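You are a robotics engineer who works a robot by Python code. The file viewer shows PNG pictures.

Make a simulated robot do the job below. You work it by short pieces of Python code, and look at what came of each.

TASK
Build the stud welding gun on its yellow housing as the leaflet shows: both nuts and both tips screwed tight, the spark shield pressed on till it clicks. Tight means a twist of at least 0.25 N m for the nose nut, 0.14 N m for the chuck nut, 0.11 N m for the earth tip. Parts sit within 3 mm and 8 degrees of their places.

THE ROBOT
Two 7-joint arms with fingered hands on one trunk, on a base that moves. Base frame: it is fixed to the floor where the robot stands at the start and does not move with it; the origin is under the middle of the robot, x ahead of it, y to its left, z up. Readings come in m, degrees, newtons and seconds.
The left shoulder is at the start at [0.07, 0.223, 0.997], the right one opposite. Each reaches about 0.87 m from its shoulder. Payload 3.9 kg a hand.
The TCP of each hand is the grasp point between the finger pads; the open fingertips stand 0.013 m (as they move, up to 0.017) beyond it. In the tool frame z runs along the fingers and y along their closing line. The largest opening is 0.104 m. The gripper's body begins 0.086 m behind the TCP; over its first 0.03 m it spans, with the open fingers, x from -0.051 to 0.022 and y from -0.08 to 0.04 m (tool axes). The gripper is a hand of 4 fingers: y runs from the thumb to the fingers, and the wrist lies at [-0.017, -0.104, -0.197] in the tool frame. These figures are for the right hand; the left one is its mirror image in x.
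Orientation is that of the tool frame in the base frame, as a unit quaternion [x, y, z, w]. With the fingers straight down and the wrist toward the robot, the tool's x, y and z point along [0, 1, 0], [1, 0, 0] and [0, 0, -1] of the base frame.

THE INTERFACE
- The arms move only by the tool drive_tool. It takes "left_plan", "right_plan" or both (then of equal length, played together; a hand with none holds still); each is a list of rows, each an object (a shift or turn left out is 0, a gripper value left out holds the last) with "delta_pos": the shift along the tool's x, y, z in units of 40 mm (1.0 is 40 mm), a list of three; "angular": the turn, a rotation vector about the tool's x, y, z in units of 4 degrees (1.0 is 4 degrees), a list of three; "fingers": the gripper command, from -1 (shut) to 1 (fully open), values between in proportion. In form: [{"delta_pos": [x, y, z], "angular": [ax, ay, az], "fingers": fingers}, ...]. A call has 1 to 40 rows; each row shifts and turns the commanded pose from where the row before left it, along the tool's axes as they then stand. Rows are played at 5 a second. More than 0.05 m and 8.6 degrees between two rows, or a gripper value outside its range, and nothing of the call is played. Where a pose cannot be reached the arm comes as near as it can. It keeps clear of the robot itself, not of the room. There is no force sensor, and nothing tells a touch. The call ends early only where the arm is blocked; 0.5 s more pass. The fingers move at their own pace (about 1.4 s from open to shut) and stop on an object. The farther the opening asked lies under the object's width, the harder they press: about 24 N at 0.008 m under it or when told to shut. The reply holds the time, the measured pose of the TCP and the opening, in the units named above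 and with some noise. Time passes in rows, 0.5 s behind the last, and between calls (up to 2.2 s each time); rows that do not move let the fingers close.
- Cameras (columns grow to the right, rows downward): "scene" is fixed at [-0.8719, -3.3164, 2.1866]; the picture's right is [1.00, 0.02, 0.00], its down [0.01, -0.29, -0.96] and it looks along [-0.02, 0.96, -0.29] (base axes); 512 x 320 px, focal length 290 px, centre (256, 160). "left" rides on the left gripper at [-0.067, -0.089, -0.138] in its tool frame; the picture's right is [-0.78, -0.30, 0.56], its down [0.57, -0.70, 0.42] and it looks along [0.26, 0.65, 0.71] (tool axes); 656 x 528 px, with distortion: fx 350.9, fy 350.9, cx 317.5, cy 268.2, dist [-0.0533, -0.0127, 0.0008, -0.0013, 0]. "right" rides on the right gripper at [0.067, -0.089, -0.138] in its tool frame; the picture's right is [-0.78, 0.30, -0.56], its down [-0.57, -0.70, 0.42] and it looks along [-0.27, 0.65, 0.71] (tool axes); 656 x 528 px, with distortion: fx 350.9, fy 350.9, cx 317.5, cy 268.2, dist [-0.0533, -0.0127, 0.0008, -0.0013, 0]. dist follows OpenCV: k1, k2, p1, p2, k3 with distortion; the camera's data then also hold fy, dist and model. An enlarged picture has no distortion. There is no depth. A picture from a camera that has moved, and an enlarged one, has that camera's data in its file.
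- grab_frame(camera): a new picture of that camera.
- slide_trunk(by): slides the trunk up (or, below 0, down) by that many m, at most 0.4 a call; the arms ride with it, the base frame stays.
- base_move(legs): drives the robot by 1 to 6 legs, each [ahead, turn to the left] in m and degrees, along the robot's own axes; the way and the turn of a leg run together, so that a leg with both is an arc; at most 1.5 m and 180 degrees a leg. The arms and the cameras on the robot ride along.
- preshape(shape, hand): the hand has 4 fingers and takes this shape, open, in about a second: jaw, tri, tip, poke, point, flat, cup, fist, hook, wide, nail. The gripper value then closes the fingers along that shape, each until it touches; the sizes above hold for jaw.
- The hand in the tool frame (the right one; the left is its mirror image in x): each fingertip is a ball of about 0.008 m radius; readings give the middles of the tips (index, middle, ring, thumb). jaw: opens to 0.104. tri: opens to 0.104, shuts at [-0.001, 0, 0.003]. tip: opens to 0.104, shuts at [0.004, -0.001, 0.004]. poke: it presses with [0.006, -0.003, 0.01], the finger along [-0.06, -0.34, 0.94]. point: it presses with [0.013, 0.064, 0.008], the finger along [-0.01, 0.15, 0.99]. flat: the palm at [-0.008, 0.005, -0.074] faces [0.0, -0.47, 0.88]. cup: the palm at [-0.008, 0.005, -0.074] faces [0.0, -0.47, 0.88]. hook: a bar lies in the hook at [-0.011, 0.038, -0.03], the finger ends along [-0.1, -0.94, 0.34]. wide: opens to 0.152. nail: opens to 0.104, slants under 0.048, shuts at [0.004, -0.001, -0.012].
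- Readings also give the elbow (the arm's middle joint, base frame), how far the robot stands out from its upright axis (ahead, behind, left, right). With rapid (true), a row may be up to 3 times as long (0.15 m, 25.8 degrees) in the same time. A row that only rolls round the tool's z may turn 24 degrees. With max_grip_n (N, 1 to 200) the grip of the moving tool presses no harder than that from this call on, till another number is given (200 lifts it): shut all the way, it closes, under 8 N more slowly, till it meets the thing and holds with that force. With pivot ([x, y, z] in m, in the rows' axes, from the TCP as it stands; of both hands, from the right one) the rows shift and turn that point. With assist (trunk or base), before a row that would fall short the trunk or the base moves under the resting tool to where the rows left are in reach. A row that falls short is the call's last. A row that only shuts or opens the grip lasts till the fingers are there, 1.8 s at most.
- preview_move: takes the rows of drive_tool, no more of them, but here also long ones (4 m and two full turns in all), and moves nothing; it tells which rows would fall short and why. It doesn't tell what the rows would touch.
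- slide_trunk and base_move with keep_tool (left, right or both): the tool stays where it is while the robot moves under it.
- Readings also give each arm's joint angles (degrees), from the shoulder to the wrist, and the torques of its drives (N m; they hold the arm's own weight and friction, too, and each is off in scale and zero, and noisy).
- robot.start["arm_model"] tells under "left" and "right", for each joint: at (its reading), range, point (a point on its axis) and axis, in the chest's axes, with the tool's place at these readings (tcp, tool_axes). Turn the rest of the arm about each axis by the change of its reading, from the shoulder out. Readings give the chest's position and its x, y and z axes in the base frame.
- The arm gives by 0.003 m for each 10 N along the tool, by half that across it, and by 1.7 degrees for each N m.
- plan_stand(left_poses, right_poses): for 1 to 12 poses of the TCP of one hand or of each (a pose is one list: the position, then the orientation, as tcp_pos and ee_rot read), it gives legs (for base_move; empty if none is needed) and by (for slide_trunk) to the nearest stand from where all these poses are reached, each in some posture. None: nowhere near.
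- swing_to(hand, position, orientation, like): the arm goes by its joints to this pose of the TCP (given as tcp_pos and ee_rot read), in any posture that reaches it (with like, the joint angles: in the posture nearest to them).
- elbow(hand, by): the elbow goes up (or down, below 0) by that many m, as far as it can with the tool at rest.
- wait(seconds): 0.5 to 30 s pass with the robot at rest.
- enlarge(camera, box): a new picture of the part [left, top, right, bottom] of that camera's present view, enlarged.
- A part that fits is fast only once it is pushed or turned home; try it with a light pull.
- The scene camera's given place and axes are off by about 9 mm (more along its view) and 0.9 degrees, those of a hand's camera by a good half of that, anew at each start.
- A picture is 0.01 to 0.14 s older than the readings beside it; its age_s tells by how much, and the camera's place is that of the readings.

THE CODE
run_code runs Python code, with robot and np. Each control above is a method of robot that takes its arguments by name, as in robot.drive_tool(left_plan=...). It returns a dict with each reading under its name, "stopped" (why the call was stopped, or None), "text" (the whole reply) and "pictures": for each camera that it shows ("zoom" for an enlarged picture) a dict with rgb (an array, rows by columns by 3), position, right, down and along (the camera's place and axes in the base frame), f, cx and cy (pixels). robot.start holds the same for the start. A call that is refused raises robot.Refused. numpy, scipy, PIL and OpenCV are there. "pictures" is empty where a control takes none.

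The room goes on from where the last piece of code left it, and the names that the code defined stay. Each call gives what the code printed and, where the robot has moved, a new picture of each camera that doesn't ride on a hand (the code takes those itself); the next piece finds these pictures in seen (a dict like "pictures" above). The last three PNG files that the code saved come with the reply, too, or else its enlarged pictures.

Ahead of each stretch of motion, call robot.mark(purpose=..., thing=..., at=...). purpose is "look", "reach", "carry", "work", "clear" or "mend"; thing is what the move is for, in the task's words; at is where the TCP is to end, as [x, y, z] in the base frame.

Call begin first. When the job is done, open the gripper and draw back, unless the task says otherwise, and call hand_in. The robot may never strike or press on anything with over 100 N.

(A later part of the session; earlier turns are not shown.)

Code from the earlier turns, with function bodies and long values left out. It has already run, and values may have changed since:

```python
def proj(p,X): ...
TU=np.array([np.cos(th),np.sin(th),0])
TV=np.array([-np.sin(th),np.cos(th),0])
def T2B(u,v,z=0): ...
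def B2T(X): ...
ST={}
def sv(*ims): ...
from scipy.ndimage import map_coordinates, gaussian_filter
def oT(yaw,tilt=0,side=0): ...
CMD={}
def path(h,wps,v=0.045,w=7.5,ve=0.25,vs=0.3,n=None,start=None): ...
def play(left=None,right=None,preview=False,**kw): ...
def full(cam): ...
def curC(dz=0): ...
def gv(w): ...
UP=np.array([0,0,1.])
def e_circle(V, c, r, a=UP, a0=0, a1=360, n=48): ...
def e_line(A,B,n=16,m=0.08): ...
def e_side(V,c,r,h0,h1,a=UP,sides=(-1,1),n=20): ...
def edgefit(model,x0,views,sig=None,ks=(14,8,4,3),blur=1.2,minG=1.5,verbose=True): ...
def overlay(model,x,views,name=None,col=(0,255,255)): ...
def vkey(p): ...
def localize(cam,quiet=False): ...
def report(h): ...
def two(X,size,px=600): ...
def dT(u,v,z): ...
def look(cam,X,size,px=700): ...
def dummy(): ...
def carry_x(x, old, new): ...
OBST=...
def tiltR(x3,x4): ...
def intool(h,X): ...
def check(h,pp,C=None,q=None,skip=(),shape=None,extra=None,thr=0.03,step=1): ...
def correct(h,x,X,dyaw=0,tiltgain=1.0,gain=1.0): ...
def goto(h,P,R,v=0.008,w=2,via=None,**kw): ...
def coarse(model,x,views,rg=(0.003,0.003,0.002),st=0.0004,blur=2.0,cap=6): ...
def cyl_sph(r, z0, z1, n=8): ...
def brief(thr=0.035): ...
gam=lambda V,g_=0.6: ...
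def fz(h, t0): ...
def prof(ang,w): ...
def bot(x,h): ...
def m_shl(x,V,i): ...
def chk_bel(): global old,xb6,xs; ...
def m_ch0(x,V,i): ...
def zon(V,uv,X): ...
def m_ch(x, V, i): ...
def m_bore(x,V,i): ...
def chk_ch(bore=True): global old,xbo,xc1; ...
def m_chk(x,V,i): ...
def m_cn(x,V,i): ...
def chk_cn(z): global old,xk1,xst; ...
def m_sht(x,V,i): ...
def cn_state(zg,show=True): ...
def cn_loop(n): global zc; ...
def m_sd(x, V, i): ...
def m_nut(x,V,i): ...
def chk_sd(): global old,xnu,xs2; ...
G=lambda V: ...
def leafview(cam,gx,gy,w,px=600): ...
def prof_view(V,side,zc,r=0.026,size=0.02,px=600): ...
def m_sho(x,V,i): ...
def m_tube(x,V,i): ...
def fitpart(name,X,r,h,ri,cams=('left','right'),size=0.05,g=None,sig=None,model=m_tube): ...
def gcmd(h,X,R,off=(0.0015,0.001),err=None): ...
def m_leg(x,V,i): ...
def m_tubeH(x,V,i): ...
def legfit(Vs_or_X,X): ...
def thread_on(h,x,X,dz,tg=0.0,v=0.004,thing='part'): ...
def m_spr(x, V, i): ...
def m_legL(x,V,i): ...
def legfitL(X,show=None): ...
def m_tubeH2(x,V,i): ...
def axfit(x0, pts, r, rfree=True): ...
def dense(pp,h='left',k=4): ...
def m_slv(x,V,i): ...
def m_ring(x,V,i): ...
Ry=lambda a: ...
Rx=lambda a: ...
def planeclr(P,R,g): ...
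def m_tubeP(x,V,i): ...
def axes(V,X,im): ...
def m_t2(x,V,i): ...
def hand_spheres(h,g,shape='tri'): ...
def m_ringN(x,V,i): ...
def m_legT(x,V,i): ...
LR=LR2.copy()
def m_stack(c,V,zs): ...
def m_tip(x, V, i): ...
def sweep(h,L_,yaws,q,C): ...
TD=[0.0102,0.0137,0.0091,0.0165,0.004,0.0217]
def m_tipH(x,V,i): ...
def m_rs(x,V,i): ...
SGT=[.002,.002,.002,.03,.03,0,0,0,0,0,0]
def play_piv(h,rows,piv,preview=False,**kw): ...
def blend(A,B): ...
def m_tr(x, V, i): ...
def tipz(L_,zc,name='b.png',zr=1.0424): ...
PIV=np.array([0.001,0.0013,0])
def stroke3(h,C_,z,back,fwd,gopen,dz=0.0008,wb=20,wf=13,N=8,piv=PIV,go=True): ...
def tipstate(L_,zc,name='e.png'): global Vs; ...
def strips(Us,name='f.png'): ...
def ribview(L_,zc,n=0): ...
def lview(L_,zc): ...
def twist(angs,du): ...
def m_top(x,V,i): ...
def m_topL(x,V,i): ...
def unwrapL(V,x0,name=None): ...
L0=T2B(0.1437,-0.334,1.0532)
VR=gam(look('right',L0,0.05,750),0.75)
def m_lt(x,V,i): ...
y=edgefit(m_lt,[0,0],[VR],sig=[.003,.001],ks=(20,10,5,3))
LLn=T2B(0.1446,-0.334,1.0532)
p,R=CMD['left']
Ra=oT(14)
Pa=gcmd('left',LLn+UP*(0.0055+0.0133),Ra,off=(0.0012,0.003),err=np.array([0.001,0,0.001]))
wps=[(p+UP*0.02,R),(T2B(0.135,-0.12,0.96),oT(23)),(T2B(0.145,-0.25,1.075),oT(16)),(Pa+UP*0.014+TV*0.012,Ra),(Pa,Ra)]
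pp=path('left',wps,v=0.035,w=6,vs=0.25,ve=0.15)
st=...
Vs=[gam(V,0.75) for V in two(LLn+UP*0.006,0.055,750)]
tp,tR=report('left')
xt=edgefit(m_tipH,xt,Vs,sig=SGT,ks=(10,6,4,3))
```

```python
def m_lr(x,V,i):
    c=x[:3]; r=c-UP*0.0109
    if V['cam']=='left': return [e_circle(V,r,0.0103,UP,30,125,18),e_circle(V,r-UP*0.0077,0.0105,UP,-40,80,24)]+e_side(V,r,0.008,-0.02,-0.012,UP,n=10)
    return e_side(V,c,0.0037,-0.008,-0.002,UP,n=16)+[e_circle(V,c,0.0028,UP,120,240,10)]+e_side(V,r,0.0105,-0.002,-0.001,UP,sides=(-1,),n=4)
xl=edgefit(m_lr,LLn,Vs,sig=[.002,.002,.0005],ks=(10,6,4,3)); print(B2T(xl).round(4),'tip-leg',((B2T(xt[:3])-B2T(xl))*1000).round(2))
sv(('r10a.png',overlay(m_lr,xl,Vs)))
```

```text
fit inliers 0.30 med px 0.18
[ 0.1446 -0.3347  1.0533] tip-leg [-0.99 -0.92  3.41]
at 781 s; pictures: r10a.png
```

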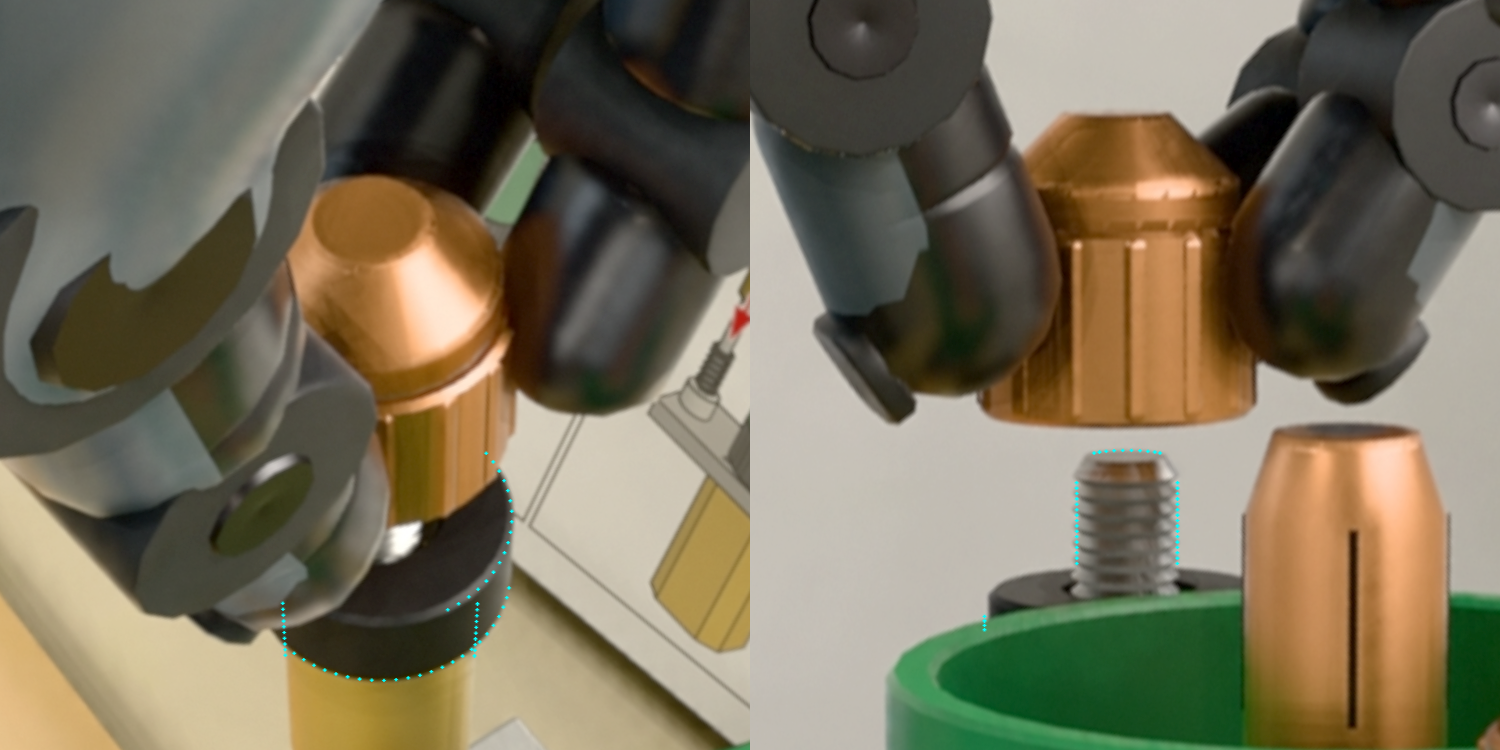

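```python
LLn=xl+dT(0,-0.15,0)
P_,R_=correct('left',xt,np.r_[LLn[:2],1.0547],tiltgain=0)
robot.mark(purpose='carry',thing='copper tip',at=list(map(float,P_)))
goto('left',P_,R_,v=0.002)
old=(tp,tR)
Vs=[gam(V,0.75) for V in two(LLn+UP*0.006,0.055,750)]; new=report('left')
xt=edgefit(m_tipH,carry_x(xt,old,new),Vs,sig=SGT,ks=(8,5,3)); xl=edgefit(m_lr,xl,Vs,sig=[.002,.002,.0005],ks=(8,5,3))
print(B2T(xl).round(4),'tip-leg',((B2T(xt[:3])-B2T(xl))*1000).round(2),np.degrees(xt[3:5]).round(2))
sv(('r11a.png',overlay(lambda y,V,i:m_tipH(y,V,i)+m_lr(xl,V,i),xt,Vs))); t0=np.array(ST['left_joint torques'])
```

```text
left t 782.2 T [ 0.1431 -0.3353  1.0683] err mm [ 1.1 -0.2 -0.7] deg [-0.07 -0.25 -0.38] open 0.0112 q [73.2, 57.5, -108.5, 136.7, 23.2, -84.1, 127.4] elb [ 0.04 -0.02  1.4 ]
loc l782.2 174 rms 0.63 [-1.47  1.38 -0.1 ] [-0.02  -0.025  0.132]
loc r782.2 157 rms 0.37 [ 0.76  1.31 -0.39] [0.057 0.031 0.019]
left true-cmd mm [0.5 0.5 0.1] deg [ 0.05 -0.27 -0.19]
fit inliers 0.36 med px 0.20
fit inliers 0.34 med px 0.24
[ 0.1446 -0.3348  1.0533] tip-leg [0.34 1.97 1.93] [-0.53 -0.22]
at 782 s; pictures: scene, r11a.png
```

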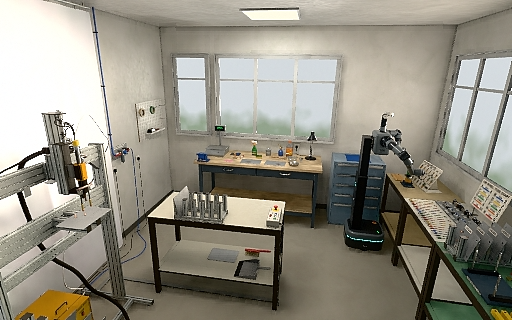

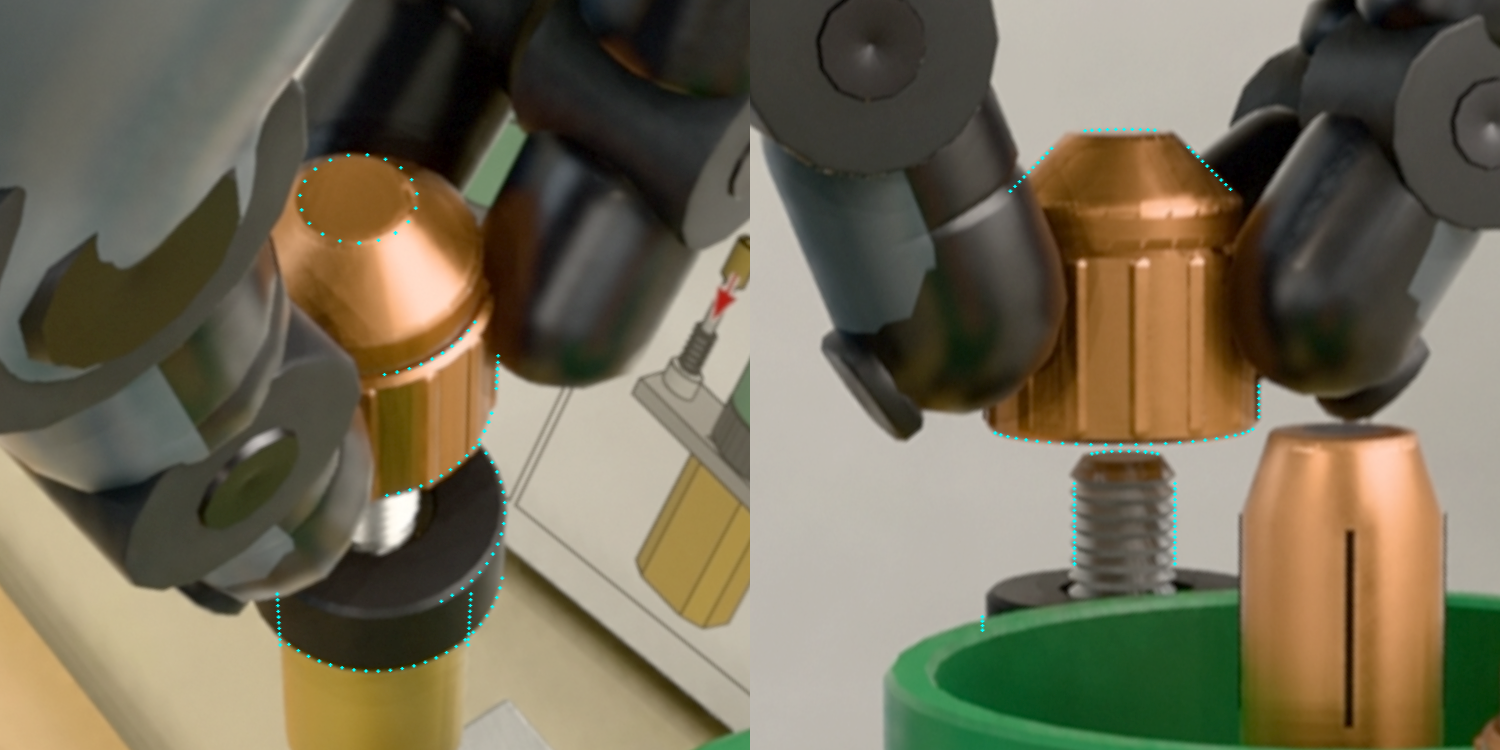

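```python
LLn=xl+dT(0,0,0)
P_,R_=correct('left',xt,np.r_[LLn[:2],1.0543],tiltgain=0,gain=0.95)
robot.mark(purpose='carry',thing='copper tip',at=list(map(float,P_)))
goto('left',P_,R_,v=0.002)
old=new
Vs=[gam(V,0.75) for V in two(LLn+UP*0.006,0.055,750)]; new=report('left')
xt=edgefit(m_tipH,carry_x(xt,old,new),Vs,sig=SGT,ks=(8,5,3)); xl=edgefit(m_lr,xl,Vs,sig=[.002,.002,.0005],ks=(8,5,3))
print(B2T(xl).round(4),'tip-leg',((B2T(xt[:3])-B2T(xl))*1000).round(2),np.degrees(xt[3:5]).round(2))
sv(('r12a.png',overlay(lambda y,V,i:m_tipH(y,V,i)+m_lr(xl,V,i),xt,Vs))); t0=np.array(ST['left_joint torques'])
```

```text
left t 783.3 T [ 0.144  -0.3374  1.0675] err mm [ 2.2 -0.6 -0.6] deg [ 0.01 -0.32 -0.38] open 0.0112 q [73.1, 57.0, -108.3, 136.6, 23.4, -84.4, 127.5] elb [ 0.04 -0.02  1.4 ]
loc l783.3 172 rms 0.67 [-0.82 -1.13 -0.04] [ 0.073 -0.04   0.12 ]
loc r783.3 150 rms 0.41 [ 0.71  1.41 -0.39] [0.055 0.033 0.013]
left true-cmd mm [ 0.5 -0.2  1.2] deg [ 0.07 -0.31 -0.2 ]
fit inliers 0.39 med px 0.39
fit inliers 0.35 med px 0.48
[ 0.1444 -0.335   1.0538] tip-leg [ 0.19 -0.6   1.61] [-0.36  0.5 ]
at 783 s; pictures: scene, r12a.png
```

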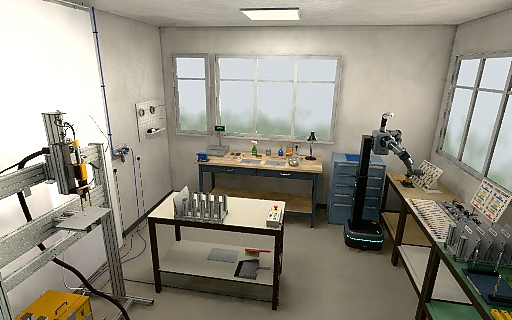

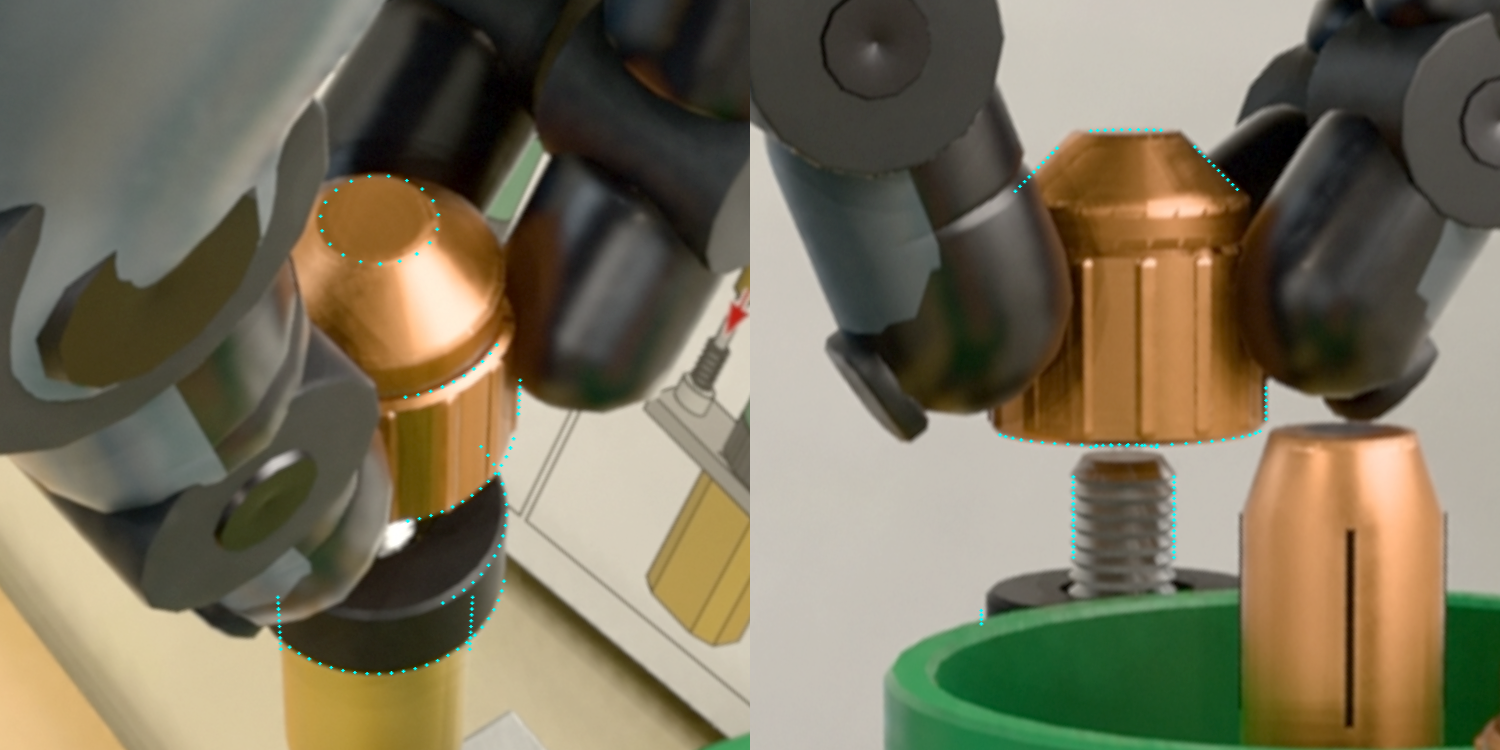

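```python
xl=T2B(0.1446,-0.3348,1.0533); LLn=xl.copy()
p,R=CMD['left']; e=p+dT(0,0.35,0)-UP*0.0062
robot.mark(purpose='carry',thing='copper tip',at=list(map(float,e)))
play(left=path('left',[(p+dT(0,0.35,-0.8),R),(e,R)],v=0.002,w=2,vs=0.6,ve=0.4))
old=new
Vs=[gam(V,0.75) for V in two(LLn+UP*0.003,0.055,750)]; new=report('left')
xt=edgefit(m_tipH,carry_x(xt,old,new),Vs,sig=SGT,ks=(8,5,3))
print('tip',B2T(xt[:3]).round(4),'tip-leg',((B2T(xt[:3])-B2T(xl))*1000).round(2),np.degrees(xt[3:5]).round(2),'in tool',(intool('left',xt[:3])*1000).round(1),fz('left',t0))
print((np.array(ST['left_fingertips'])*1000).round(1).tolist())
sv(('r13a.png',overlay(m_tipH,xt,Vs)))
```

```text
left t 784.7 T [ 0.1429 -0.3384  1.064 ] err mm [ 1.  -1.8  2.1] deg [ 0.1  -0.4  -0.38] open 0.0127 q [72.7, 56.5, -108.4, 135.9, 22.8, -84.3, 127.6] elb [ 0.04 -0.03  1.4 ]
loc l784.7 164 rms 0.67 [0.1  0.76 1.62] [-0.078 -0.024  0.06 ]
loc r784.7 150 rms 0.38 [ 0.8   1.34 -0.51] [0.058 0.029 0.021]
left true-cmd mm [ 0.9 -1.4  3.4] deg [ 0.06 -0.46 -0.21]
fit inliers 0.15 med px 0.37
tip [ 0.1453 -0.3366  1.0515] tip-leg [ 0.67 -1.82 -1.8 ] [-0.02  0.58] in tool [ 0.8  2.6 13.8] [ 1.8 -2.   3.1]
[[-7.8, 13.3, 3.3], [10.9, 14.4, 3.2], [29.8, -4.8, -63.5], [0.1, -13.8, 2.3]]
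at 785 s; pictures: scene, r13a.png
```

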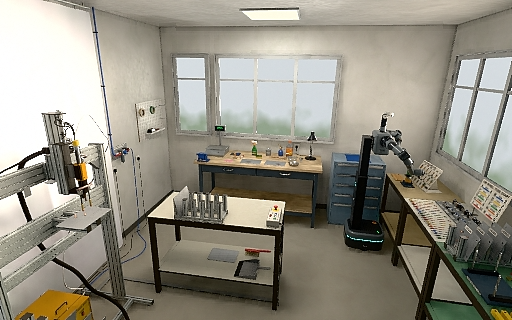

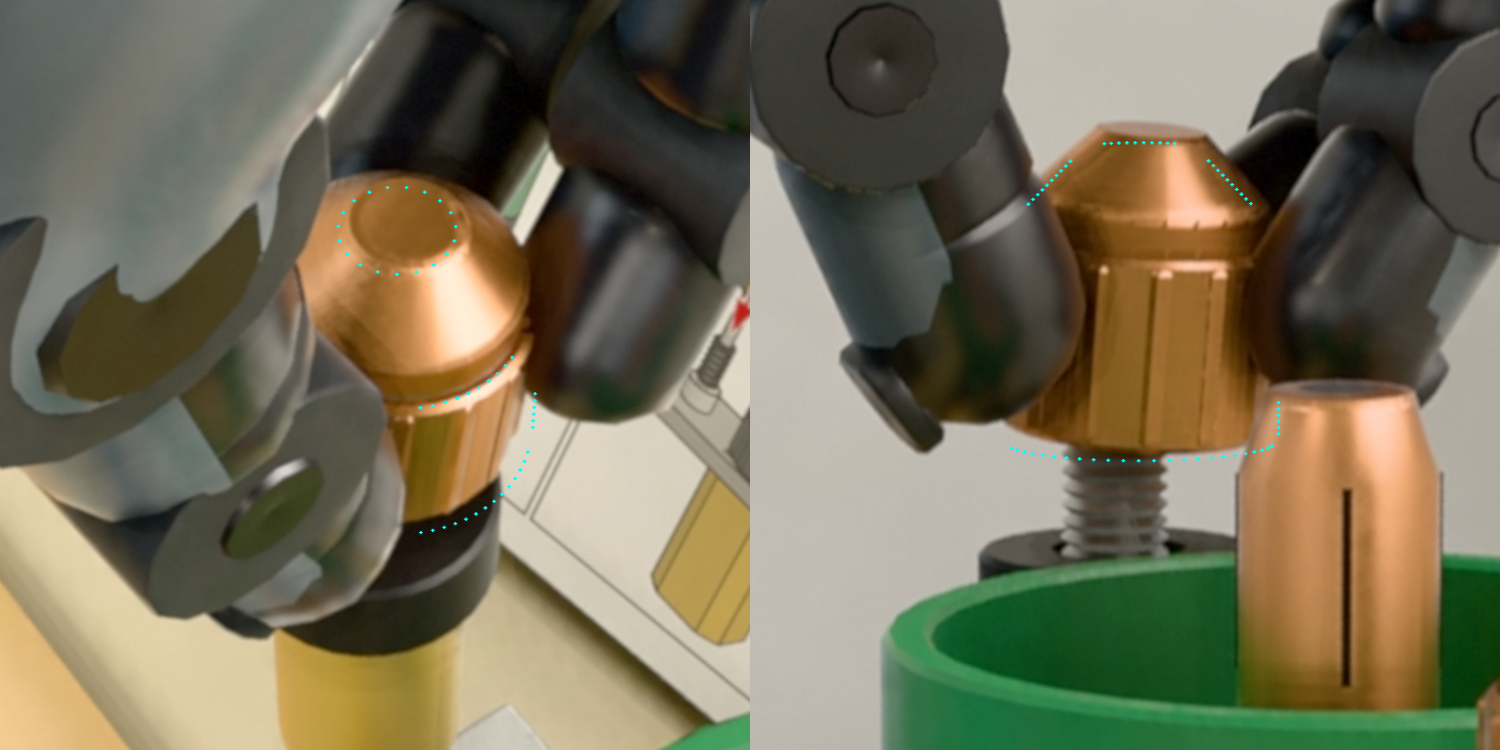

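```python
best=[]
for tu,tv in ((4,-4),(4,-8),(3,0)):
    x0=np.r_[T2B(0.1448,-0.3355,1.0523),np.radians(tu),np.radians(tv),TD]
    y=edgefit(m_tipH,x0,Vs,sig=[.002,.002,.002,.1,.1,0,0,0,0,0,0],ks=(14,8,5,3)); best.append(y)
    print('tip',B2T(y[:3]).round(4),'tip-leg',((B2T(y[:3])-B2T(xl))*1000).round(2),np.degrees(y[3:5]).round(2),'in tool',(intool('left',y[:3])*1000).round(1))
def m_lr2(x,V,i):
    c=x[:3]; r=c-UP*0.0109
    if V['cam']=='left': return [e_circle(V,r,0.0103,UP,30,100,18),e_circle(V,r-UP*0.0077,0.0105,UP,-40,80,24)]+e_side(V,r,0.008,-0.025,-0.016,UP,n=10)
    return e_side(V,c,0.0037,-0.009,-0.004,UP,n=16)+e_side(V,r,0.0104,-0.001,-0.0003,UP,sides=(-1,),n=4)+[e_circle(V,r,0.0103,UP,215,255,8)]
xl2=edgefit(m_lr2,xl,Vs,sig=[.002,.002,.0002],ks=(8,5,3)); print(B2T(xl2).round(4))
sv(('r14a.png',overlay(lambda y,V,i:m_tipH(y,V,i)+m_lr2(xl2,V,i),best[0],Vs)))
```

```text
fit inliers 0.45 med px 0.34
tip [ 0.1447 -0.3355  1.0528] tip-leg [ 0.07 -0.74 -0.48] [ 3.47 -5.17] in tool [ 2.   2.3 12.5]
fit inliers 0.32 med px 0.21
tip [ 0.1447 -0.3353  1.0528] tip-leg [ 0.1  -0.53 -0.47] [ 4.56 -8.16] in tool [ 2.2  2.4 12.5]
fit inliers 0.29 med px 0.35
tip [ 0.1446 -0.3357  1.0525] tip-leg [-0.02 -0.94 -0.84] [ 3.76 -1.38] in tool [ 1.8  2.2 12.8]
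fit inliers 0.29 med px 0.39
[ 0.1443 -0.3344  1.0529]
at 785 s; pictures: r14a.png
```

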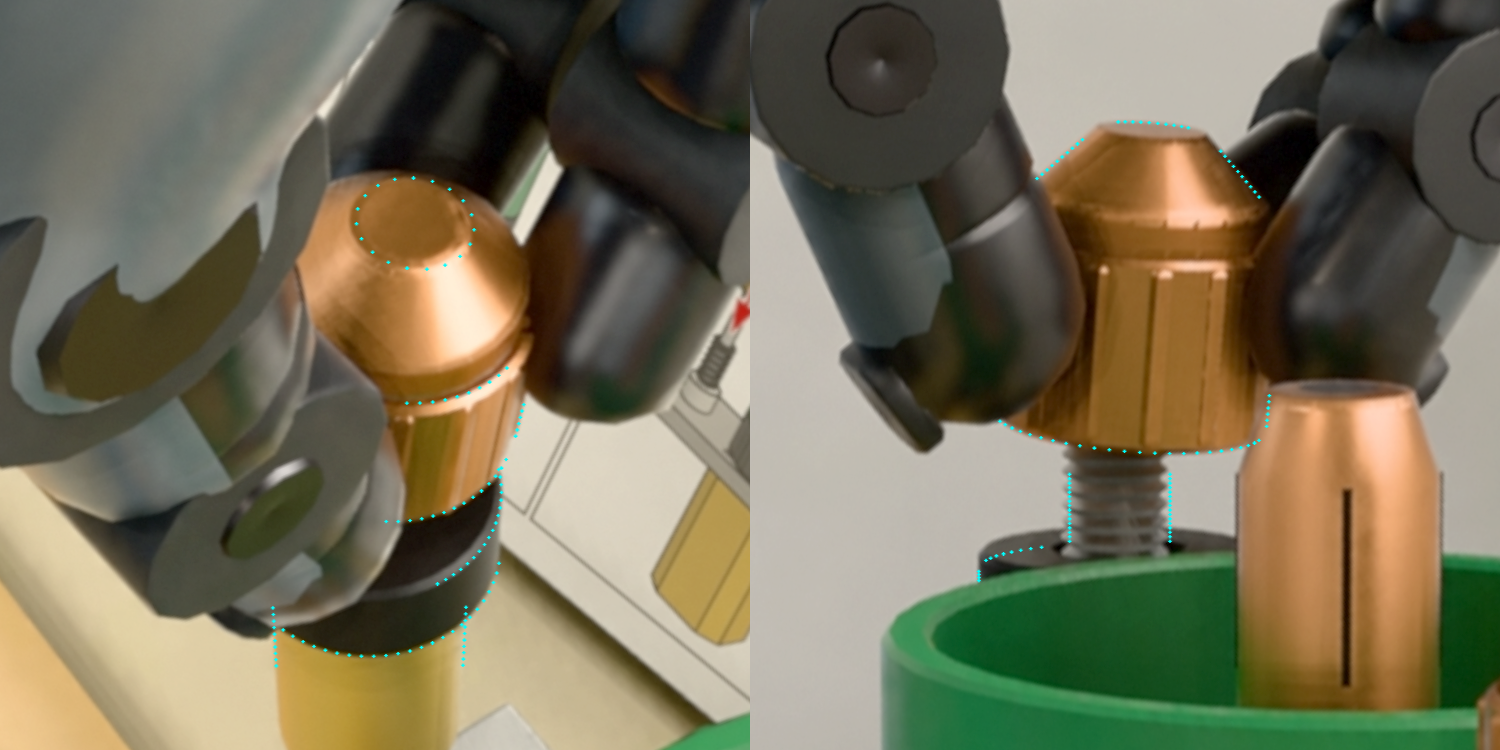

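```python
xt=best[0]
p,R=CMD['left']; e=p+dT(-0.6,1.5,2.0)
robot.mark(purpose='mend',thing='copper tip',at=list(map(float,e)))
play(left=path('left',[(e,R)],v=0.0015,w=2,vs=0.6,ve=0.4))
def fitTip(x0,starts=((0,0),(2,-3),(3.5,-5)),L_=None):
    res=[]
    ims=[gaussian_filter(V['rgb'].astype(np.float32),(1.2,1.2,0)) for V in Vs]; G=[]
    for im in ims: gy,gx=np.gradient(im,axis=(0,1)); G.append(np.minimum(np.sqrt((gx**2+gy**2).sum(-1)),8))
    for tu,tv in starts:
        y=np.array(x0); a0=tiltR(y[3],y[4])[:,2]; mid=y[:3]+a0*0.01; y[3:5]=np.radians([tu,tv]); y[:3]=mid-tiltR(y[3],y[4])[:,2]*0.01
        y=coarse(m_tipH,y,Vs,rg=(.0015,.0015,.002)); y=edgefit(m_tipH,y,Vs,sig=[.002,.002,.002,.1,.1,0,0,0,0,0,0],ks=(10,6,4,3),verbose=False)
        s=np.mean([map_coordinates(G[i],proj(V,np.vstack([e[0] for e in m_tipH(y,V,i)]))[:,::-1].T,order=1).mean() for i,V in enumerate(Vs)]); res.append((s,y))
        print('  s %.2f'%s,B2T(y[:3]).round(4),np.degrees(y[3:5]).round(1))
    return max(res,key=lambda a:a[0])[1]
old=new
Vs=[gam(V,0.75) for V in two(LLn+UP*0.003,0.055,750)]; new=report('left')
xt=fitTip(carry_x(xt,old,new)); xl2=edgefit(m_lr2,xl,Vs,sig=[.002,.002,.00005],ks=(8,5,3))
print('leg',B2T(xl2).round(4),'tip-leg',((B2T(xt[:3])-B2T(xl2))*1000).round(2),np.degrees(xt[3:5]).round(2),'in tool',(intool('left',xt[:3])*1000).round(1),fz('left',t0))
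print((np.array(ST['left_fingertips'])*1000).round(1).tolist())
sv(('r15a.png',overlay(lambda y,V,i:m_tipH(y,V,i)+m_lr2(xl2,V,i),xt,Vs)))
```

```text
left t 785.9 T [ 0.1429 -0.3376  1.0634] err mm [ 1.4 -2.6 -0.5] deg [-0.08 -0.08 -0.3 ] open 0.0127 q [72.6, 56.8, -108.5, 136.0, 22.8, -84.1, 127.5] elb [ 0.04 -0.02  1.4 ]
loc l785.9 172 rms 0.65 [-1.28  0.77  1.12] [-0.05   0.036  0.046]
loc r785.9 160 rms 0.40 [ 0.73  1.26 -0.45] [0.068 0.03  0.026]
left true-cmd mm [ 2.6 -2.3 -0.3] deg [ 0.1  -0.32 -0.26]
  s 6.03 [ 0.1455 -0.3357  1.0512] [0.1 0. ]
  s 6.61 [ 0.1455 -0.3356  1.0513] [ 0.7 -2.1]
  s 6.45 [ 0.1441 -0.3347  1.0513] [ 4.5 -4.5]
fit inliers 0.11 med px 0.13
leg [ 0.1448 -0.3349  1.0533] tip-leg [ 0.66 -0.69 -1.95] [ 0.65 -2.07] in tool [ 1.2  1.8 12.3] [ 0.7 -1.4 -3. ]
[[-8.2, 12.2, 3.8], [10.9, 14.4, 3.2], [29.8, -4.8, -63.5], [0.1, -14.2, 1.7]]
at 786 s; pictures: scene, r15a.png
```

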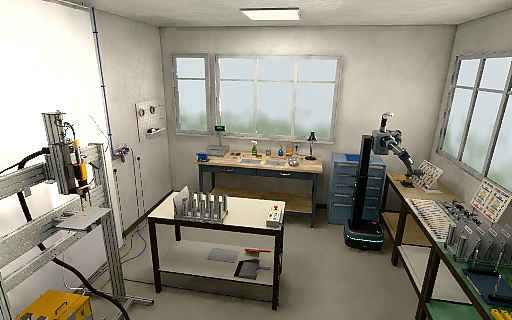

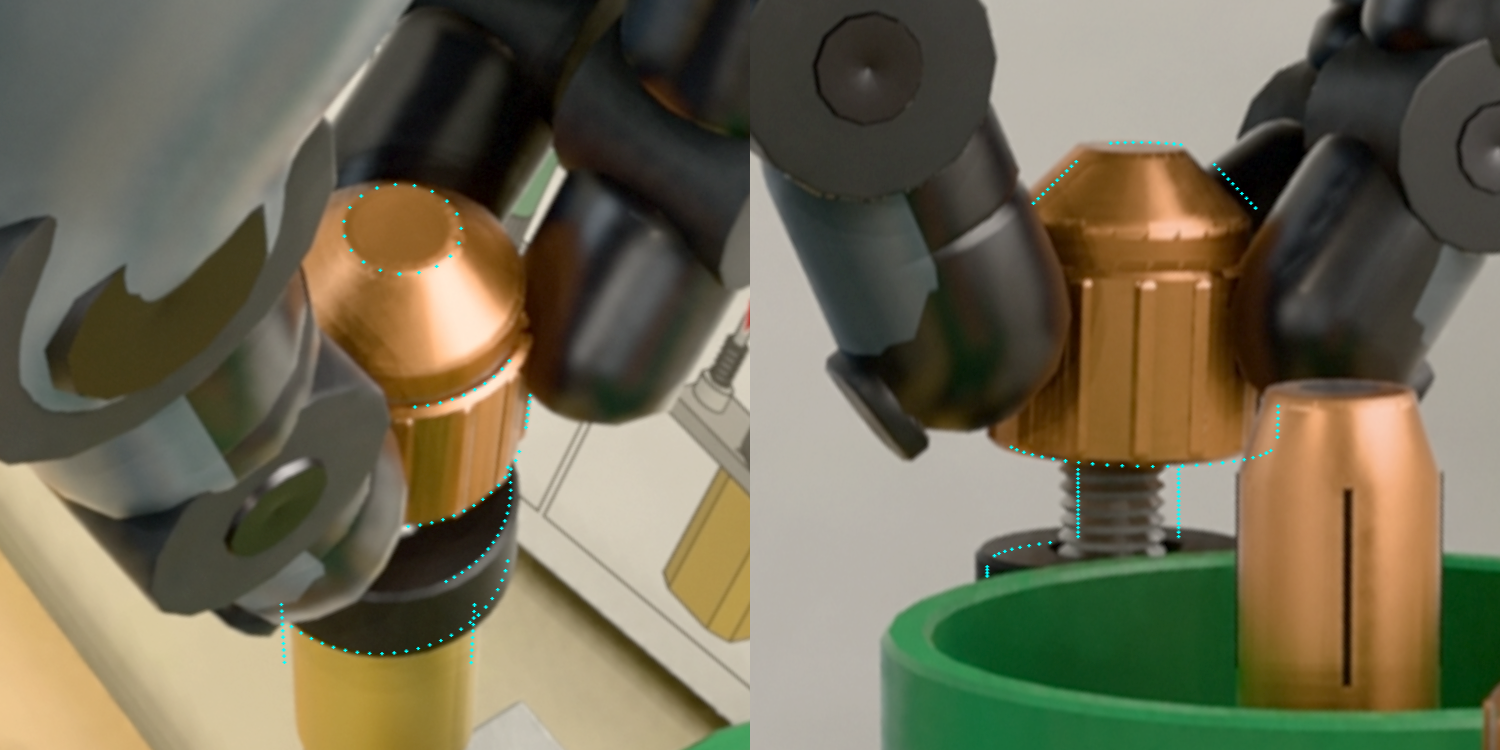

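```python
r=robot.grab_frame(camera='left'); print(r['text'][:600]); print({k:v for k,v in r['pictures']['left'].items() if k!='rgb'})
Vs=[gam(V,0.75) for V in two(LLn+UP*0.003,0.055,750)]; new=report('left')
sv(('r16a.png',np.hstack([V['rgb'] for V in Vs])))
```

```text
taken
{'position': array([ 0.8839, -0.0306,  1.2004]), 'right': array([-0.2289, -0.7967, -0.5593]), 'down': array([-0.7434,  0.5141, -0.4279]), 'along': array([ 0.6284,  0.3179, -0.7099]), 'f': 350.9, 'cx': 317.5, 'cy': 268.2, 'fy': 350.9, 'dist': array([-0.0533, -0.0127,  0.0008, -0.0013,  0.    ]), 'model': 'radial', 'age_s': 0.015}
loc l785.9 157 rms 0.68 [-1.39  0.75  1.01] [-0.045  0.032  0.056]
left true-cmd mm [ 1.  -1.6  0.6] deg [ 0.06 -0.28 -0.21]
at 786 s; pictures: r16a.png
```

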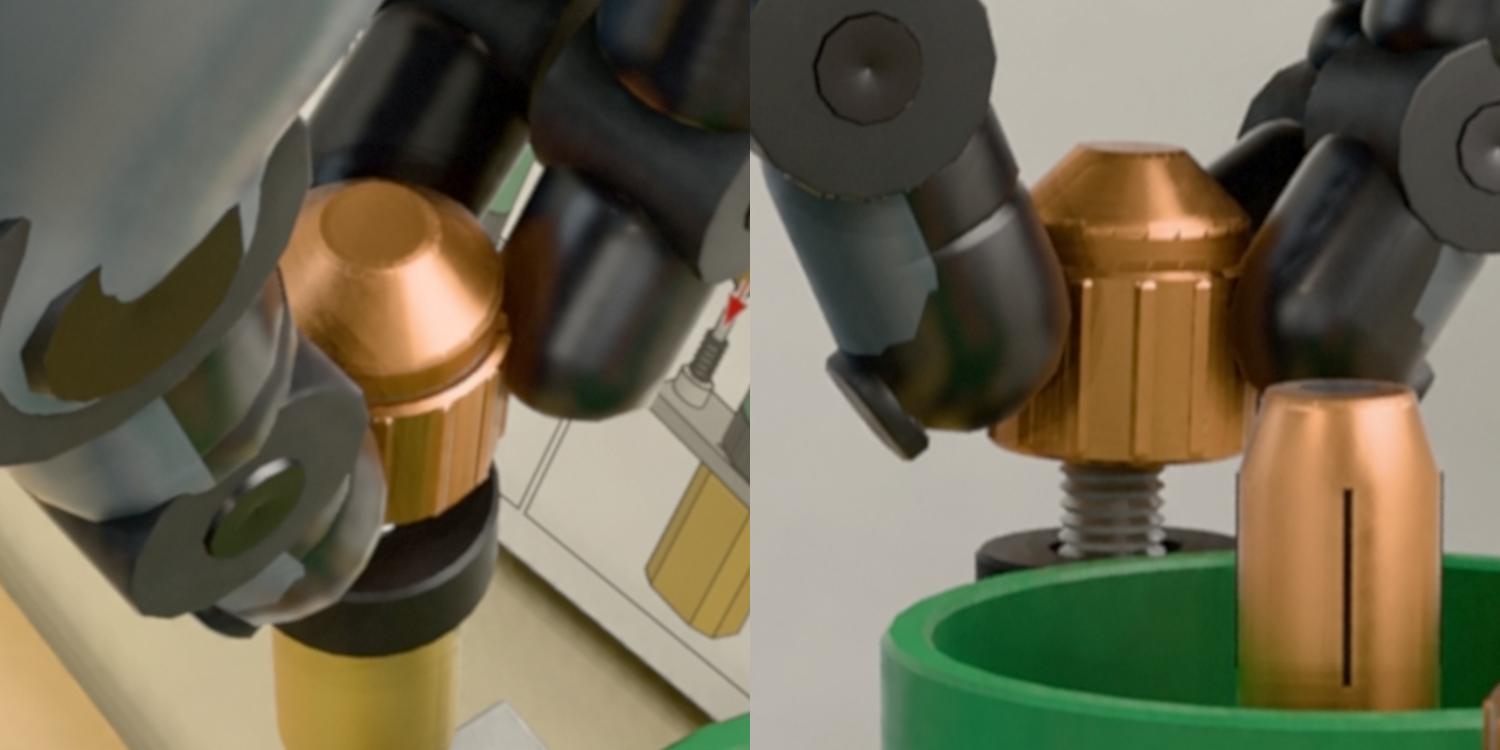

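```python
xt[:3]=T2B(0.1444,-0.335,1.0515)
xt=fitTip(xt); xl2=edgefit(m_lr2,xl+dT(-0.7,0,0),Vs,sig=[.002,.002,.00005],ks=(8,5,3))
print('leg',B2T(xl2).round(4),'tip-leg',((B2T(xt[:3])-B2T(xl2))*1000).round(2),np.degrees(xt[3:5]).round(2),'in tool',(intool('left',xt[:3])*1000).round(1),fz('left',t0))
sv(('r17a.png',overlay(lambda y,V,i:m_tipH(y,V,i)+m_lr2(xl2,V,i),xt,Vs)))
```

```text
s 7.26 [ 0.1446 -0.3347  1.0514] [ 0.5 -1.9]
  s 7.25 [ 0.1444 -0.3345  1.0513] [ 1.3 -2.4]
  s 7.20 [ 0.1443 -0.3346  1.0514] [ 1.4 -2.4]
fit inliers 0.37 med px 0.46
leg [ 0.144  -0.3346  1.0531] tip-leg [ 0.58 -0.09 -1.72] [ 0.54 -1.88] in tool [ 1.5  2.6 13.2] [ 0.7 -1.4 -3. ]
at 786 s; pictures: r17a.png
```

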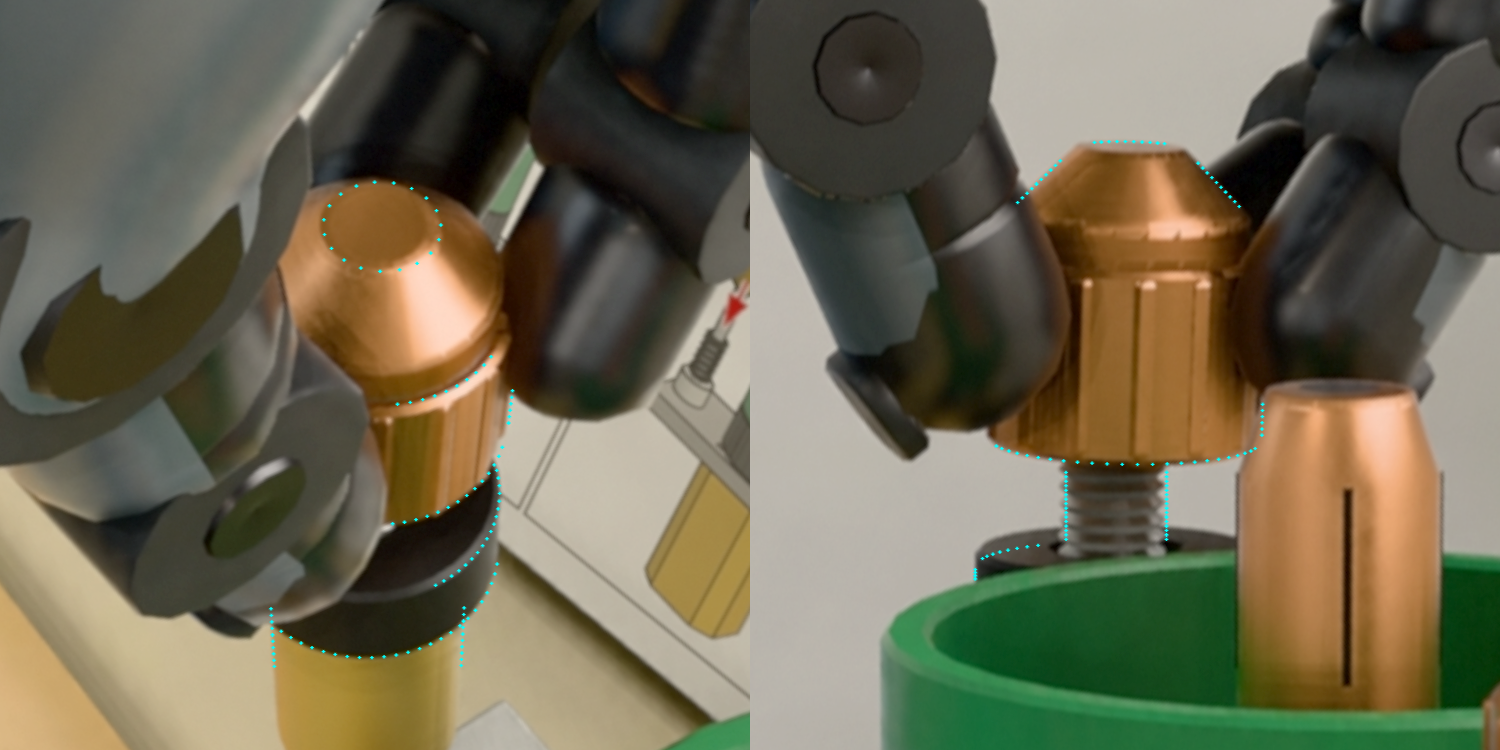

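```python
p,R=CMD['left']; e=p+dT(-0.7,0.4,-4.0)
robot.mark(purpose='carry',thing='copper tip',at=list(map(float,e)))
play(left=path('left',[(p+dT(-0.7,0.4,-0.6),R),(e,R)],v=0.0015,w=2,vs=0.6,ve=0.4))
old=new
def two2(X,size=0.055,px=750):
    for _ in range(3):
        k0=[vkey(full(c)) for c in('left','right')]; Vs=two(X,size,px); k1=[vkey(full(c)) for c in('left','right')]
        if k0==k1: break
        print('pose reading changed; again')
    return [gam(V,0.75) for V in Vs]
Vs=two2(LLn); new=report('left')
xt=fitTip(carry_x(xt,old,new),starts=((0,0),(1.3,-2.3)))
print('tip-leg',((B2T(xt[:3])-B2T(xl2))*1000).round(2),np.degrees(xt[3:5]).round(2),'in tool',(intool('left',xt[:3])*1000).round(1),fz('left',t0))
print((np.array(ST['left_fingertips'])*1000).round(1).tolist())
sv(('r18a.png',overlay(m_tipH,xt,Vs)))
```

```text
left t 787.3 T [ 0.1435 -0.3359  1.0615] err mm [ 3.  -1.5  1.6] deg [-0.08 -0.08 -0.3 ] open 0.0127 q [72.1, 56.8, -108.8, 135.9, 22.1, -84.0, 127.7] elb [ 0.04 -0.02  1.39]
loc l787.3 169 rms 0.63 [-0.67  0.17  0.28] [0.012 0.036 0.098]
loc r787.3 151 rms 0.37 [ 0.77  1.31 -0.42] [0.06  0.037 0.019]
left true-cmd mm [ 0.8 -0.9  1.8] deg [ 0.05 -0.28 -0.23]
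  s 7.32 [ 0.1435 -0.3338  1.0484] [ 1.  -0.2]
  s 7.21 [ 0.1433 -0.3339  1.0482] [1.3 0.8]
tip-leg [-0.51  0.72 -4.71] [ 0.98 -0.19] in tool [ 1.3  2.5 13.4] [ 0.1 -0.7 -0.2]
[[-8.2, 12.5, 4.3], [11.1, 14.3, 4.0], [29.8, -4.8, -63.5], [0.1, -14.2, 1.7]]
at 787 s; pictures: scene, r18a.png
```

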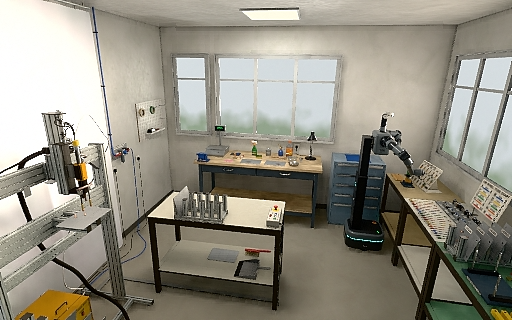

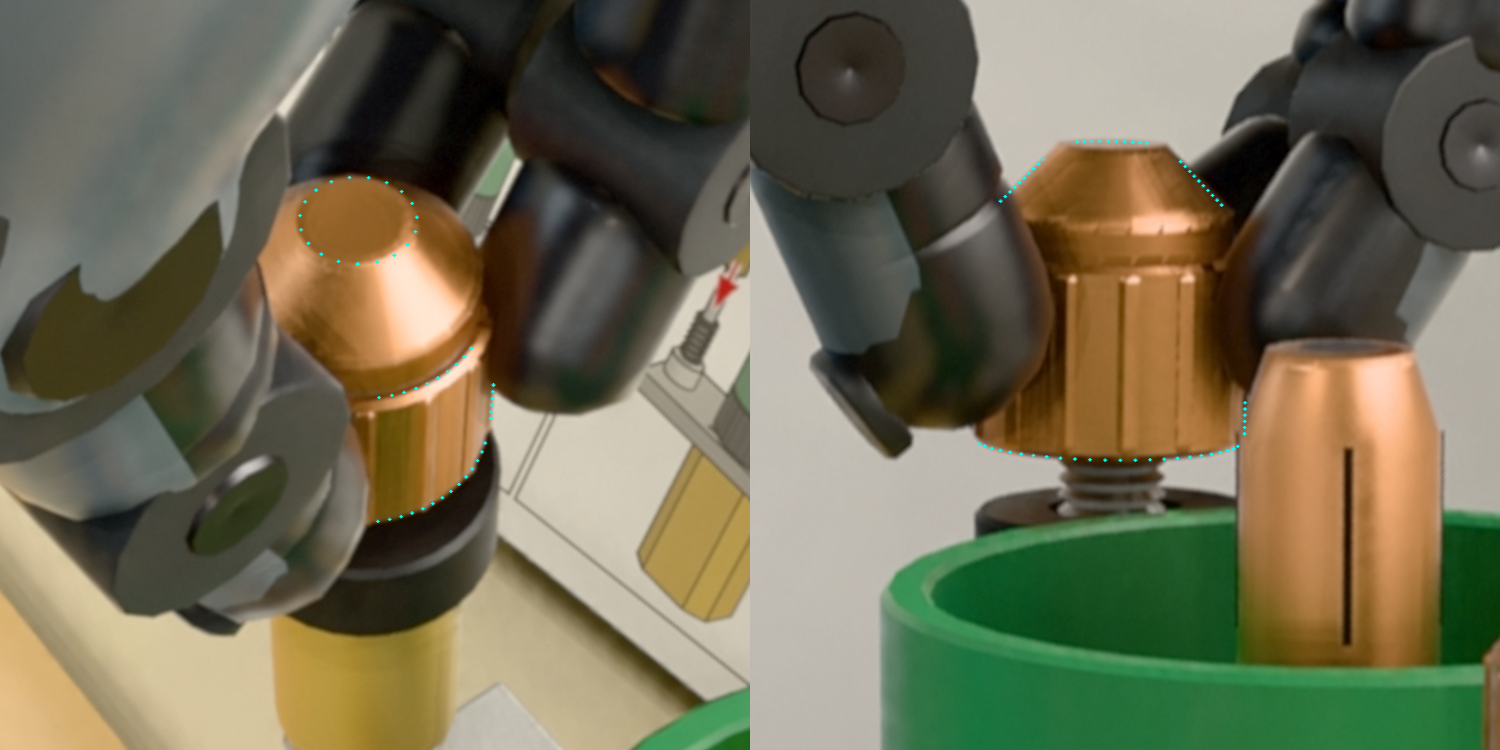

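```python
p,R=CMD['left']; print('cmd pivot',B2T(p+R@PIV).round(4))
an=prof(-180,13); rows=[{'delta_pos':list(R.T@dT(0.2,-0.2,-1.1)/0.04)}]+[{'angular':[0,0,-a/4],'delta_pos':[0,0,0.0005*a/-180/0.04]} for a in an]
r=robot.preview_move(left_plan=[{k:list(map(float,v)) for k,v in w.items()} for w in rows],pivot=list(map(float,PIV))); print(r['text'][:200])
if 'every row is in reach' in r['text']:
    robot.mark(purpose='work',thing='copper tip',at=list(map(float,p)))
    play_piv('left',rows,PIV,max_grip_n=8)
    Vs=two2(LLn); new=report('left'); print('leg in tool',(intool('left',T2B(0.1438,-0.3344,1.0472))*1000).round(1))
    sv(('r19a.png',np.hstack([V['rgb'] for V in Vs])))
```

```text
cmd pivot [ 0.1414 -0.3336  1.0599]
every row is in reach
left fingertips at the last pose, as now bent (base frame): [[0.954, 0.055, 1.055], [0.955, 0.036, 1.055], [0.975, 0.019, 1.123], [0.983, 0.05, 1.057]]
left t 791.0 yaw -166 err mm [1.3 1.3 1.1] deg [ 0.08  0.08 -0.54] open 0.0122 q [95.1, 42.6, -126.3, 84.1, -31.8, 68.3, 40.2] tq [1.21, 0.13, -0.03]
   tips [[-8.0, 12.0, 3.9], [11.0, 12.8, 4.3], [0.1, -14.2, 1.7]]
leaflet not in view
loc r791.0 154 rms 0.38 [1.06 0.1  0.28] [ 0.081 -0.037 -0.024]
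left true-cmd mm [ 2.3 -0.5  3. ] deg [-0.04  0.09 -0.48]
leg in tool [ 1.4  1.5 14.1]
at 791 s; pictures: scene, r19a.png
```

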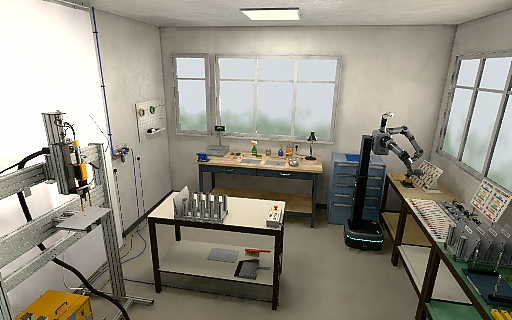

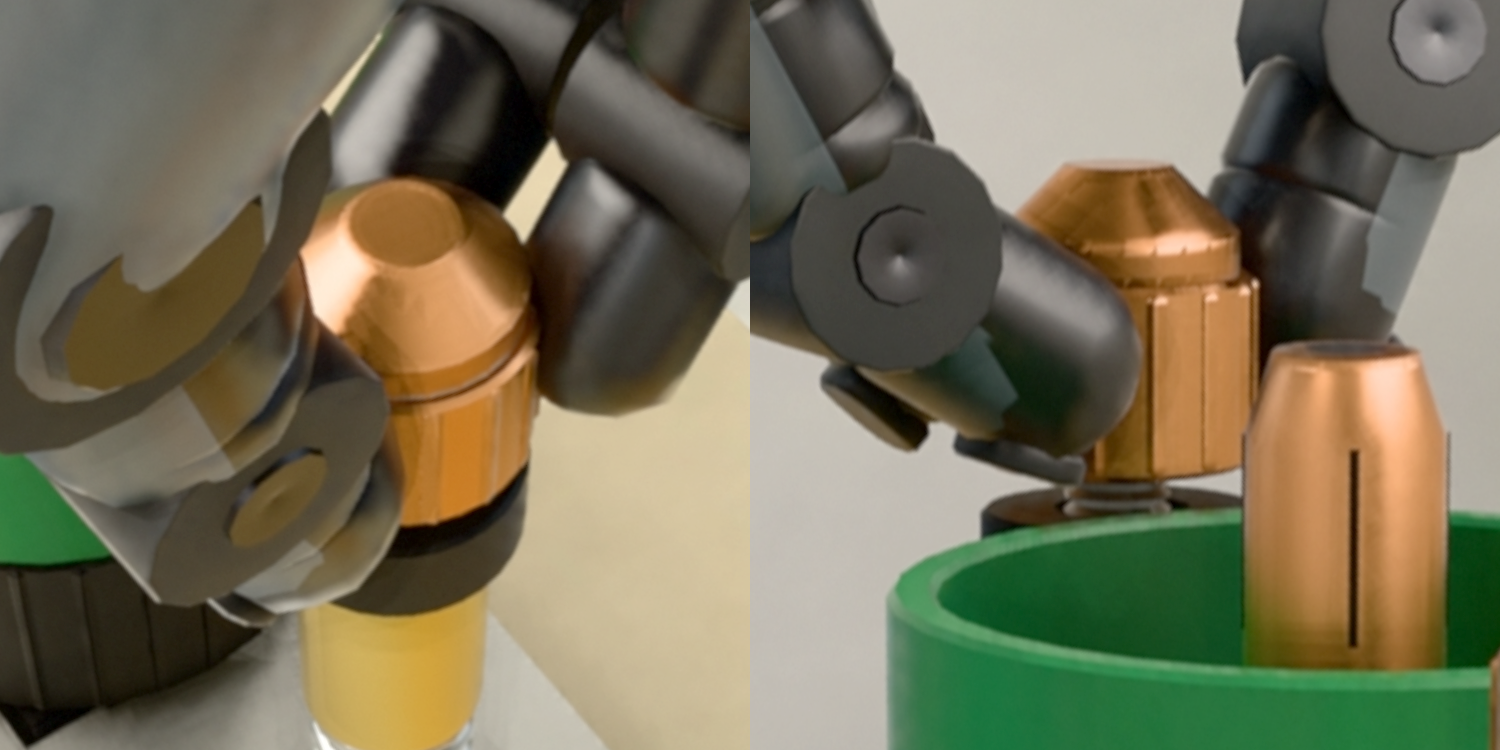

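```python
def m_cone(x,V,i):
    c=LLn*[1,1,0]+TU*x[0]+UP*x[1]; e1=V['position']-c; e1[2]=0; e1/=np.linalg.norm(e1); e2=np.cross(UP,e1)
    return [e_circle(V,c+UP*0.0217,0.004,UP,135,225,14)]+[e_line(c+UP*0.0217+s*e2*0.0042,c+UP*0.0185+s*e2*0.0073,8,0.15) for s in(-1,1)]+[e_circle(V,c+UP*0.0001,0.0099,UP,0,50,14)]
def tipzL(zc,name):
    localize('right',quiet=True); V=gam(look('right',LLn*[1,1,0]+UP*1.052,0.05,750),0.75)
    im=gaussian_filter(V['rgb'].astype(np.float32),(1.2,1.2,0)); gy,gx=np.gradient(im,axis=(0,1)); g_=np.minimum(np.sqrt((gx**2+gy**2).sum(-1)),8); best=None
    for du in np.arange(-3,2.1,0.25):
        for dz in np.arange(-1.5,1.6,0.1):
            y=np.array([du*1e-3,zc+dz*1e-3]); uv=proj(V,np.vstack([e[0] for e in m_cone(y,V,0)])); s=map_coordinates(g_,[uv[:,1],uv[:,0]],order=1).mean()
            if best is None or s>best[0]: best=(s,y)
    y=edgefit(m_cone,best[1],[V],sig=[.001,.001],ks=(3,),verbose=False); print('tip u %.4f bottom z %.2f'%(B2T(LLn)[0]+y[0],y[1]*1000))
    sv((name,np.hstack([overlay(m_cone,y,[V])[75:675],lview(LLn,0)]))); return y[1]
zc=tipzL(1.0469,'r20a.png')
C_=T2B(0.1420,-0.3338,0)
stroke3('left',C_,zc+0.0128,180,180,gv(0.024))
zc=tipzL(zc-0.0006,'r20b.png')
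```

```text
tip u 0.1441 bottom z 1047.18
left t 799.3 yaw -166 err mm [1.2 1.8 1.2] deg [ 0.16  0.01 -0.38] open 0.011 q [94.4, 43.1, -125.1, 84.2, -32.9, 68.4, 41.2] tq [1.38, 0.23, 0.09]
   tips [[-8.0, 12.0, 3.9], [11.3, 14.2, 3.3], [0.0, -13.9, 3.0]]
tip u 0.1444 bottom z 1046.66
at 799 s; pictures: scene, r20a.png, r20b.png
```

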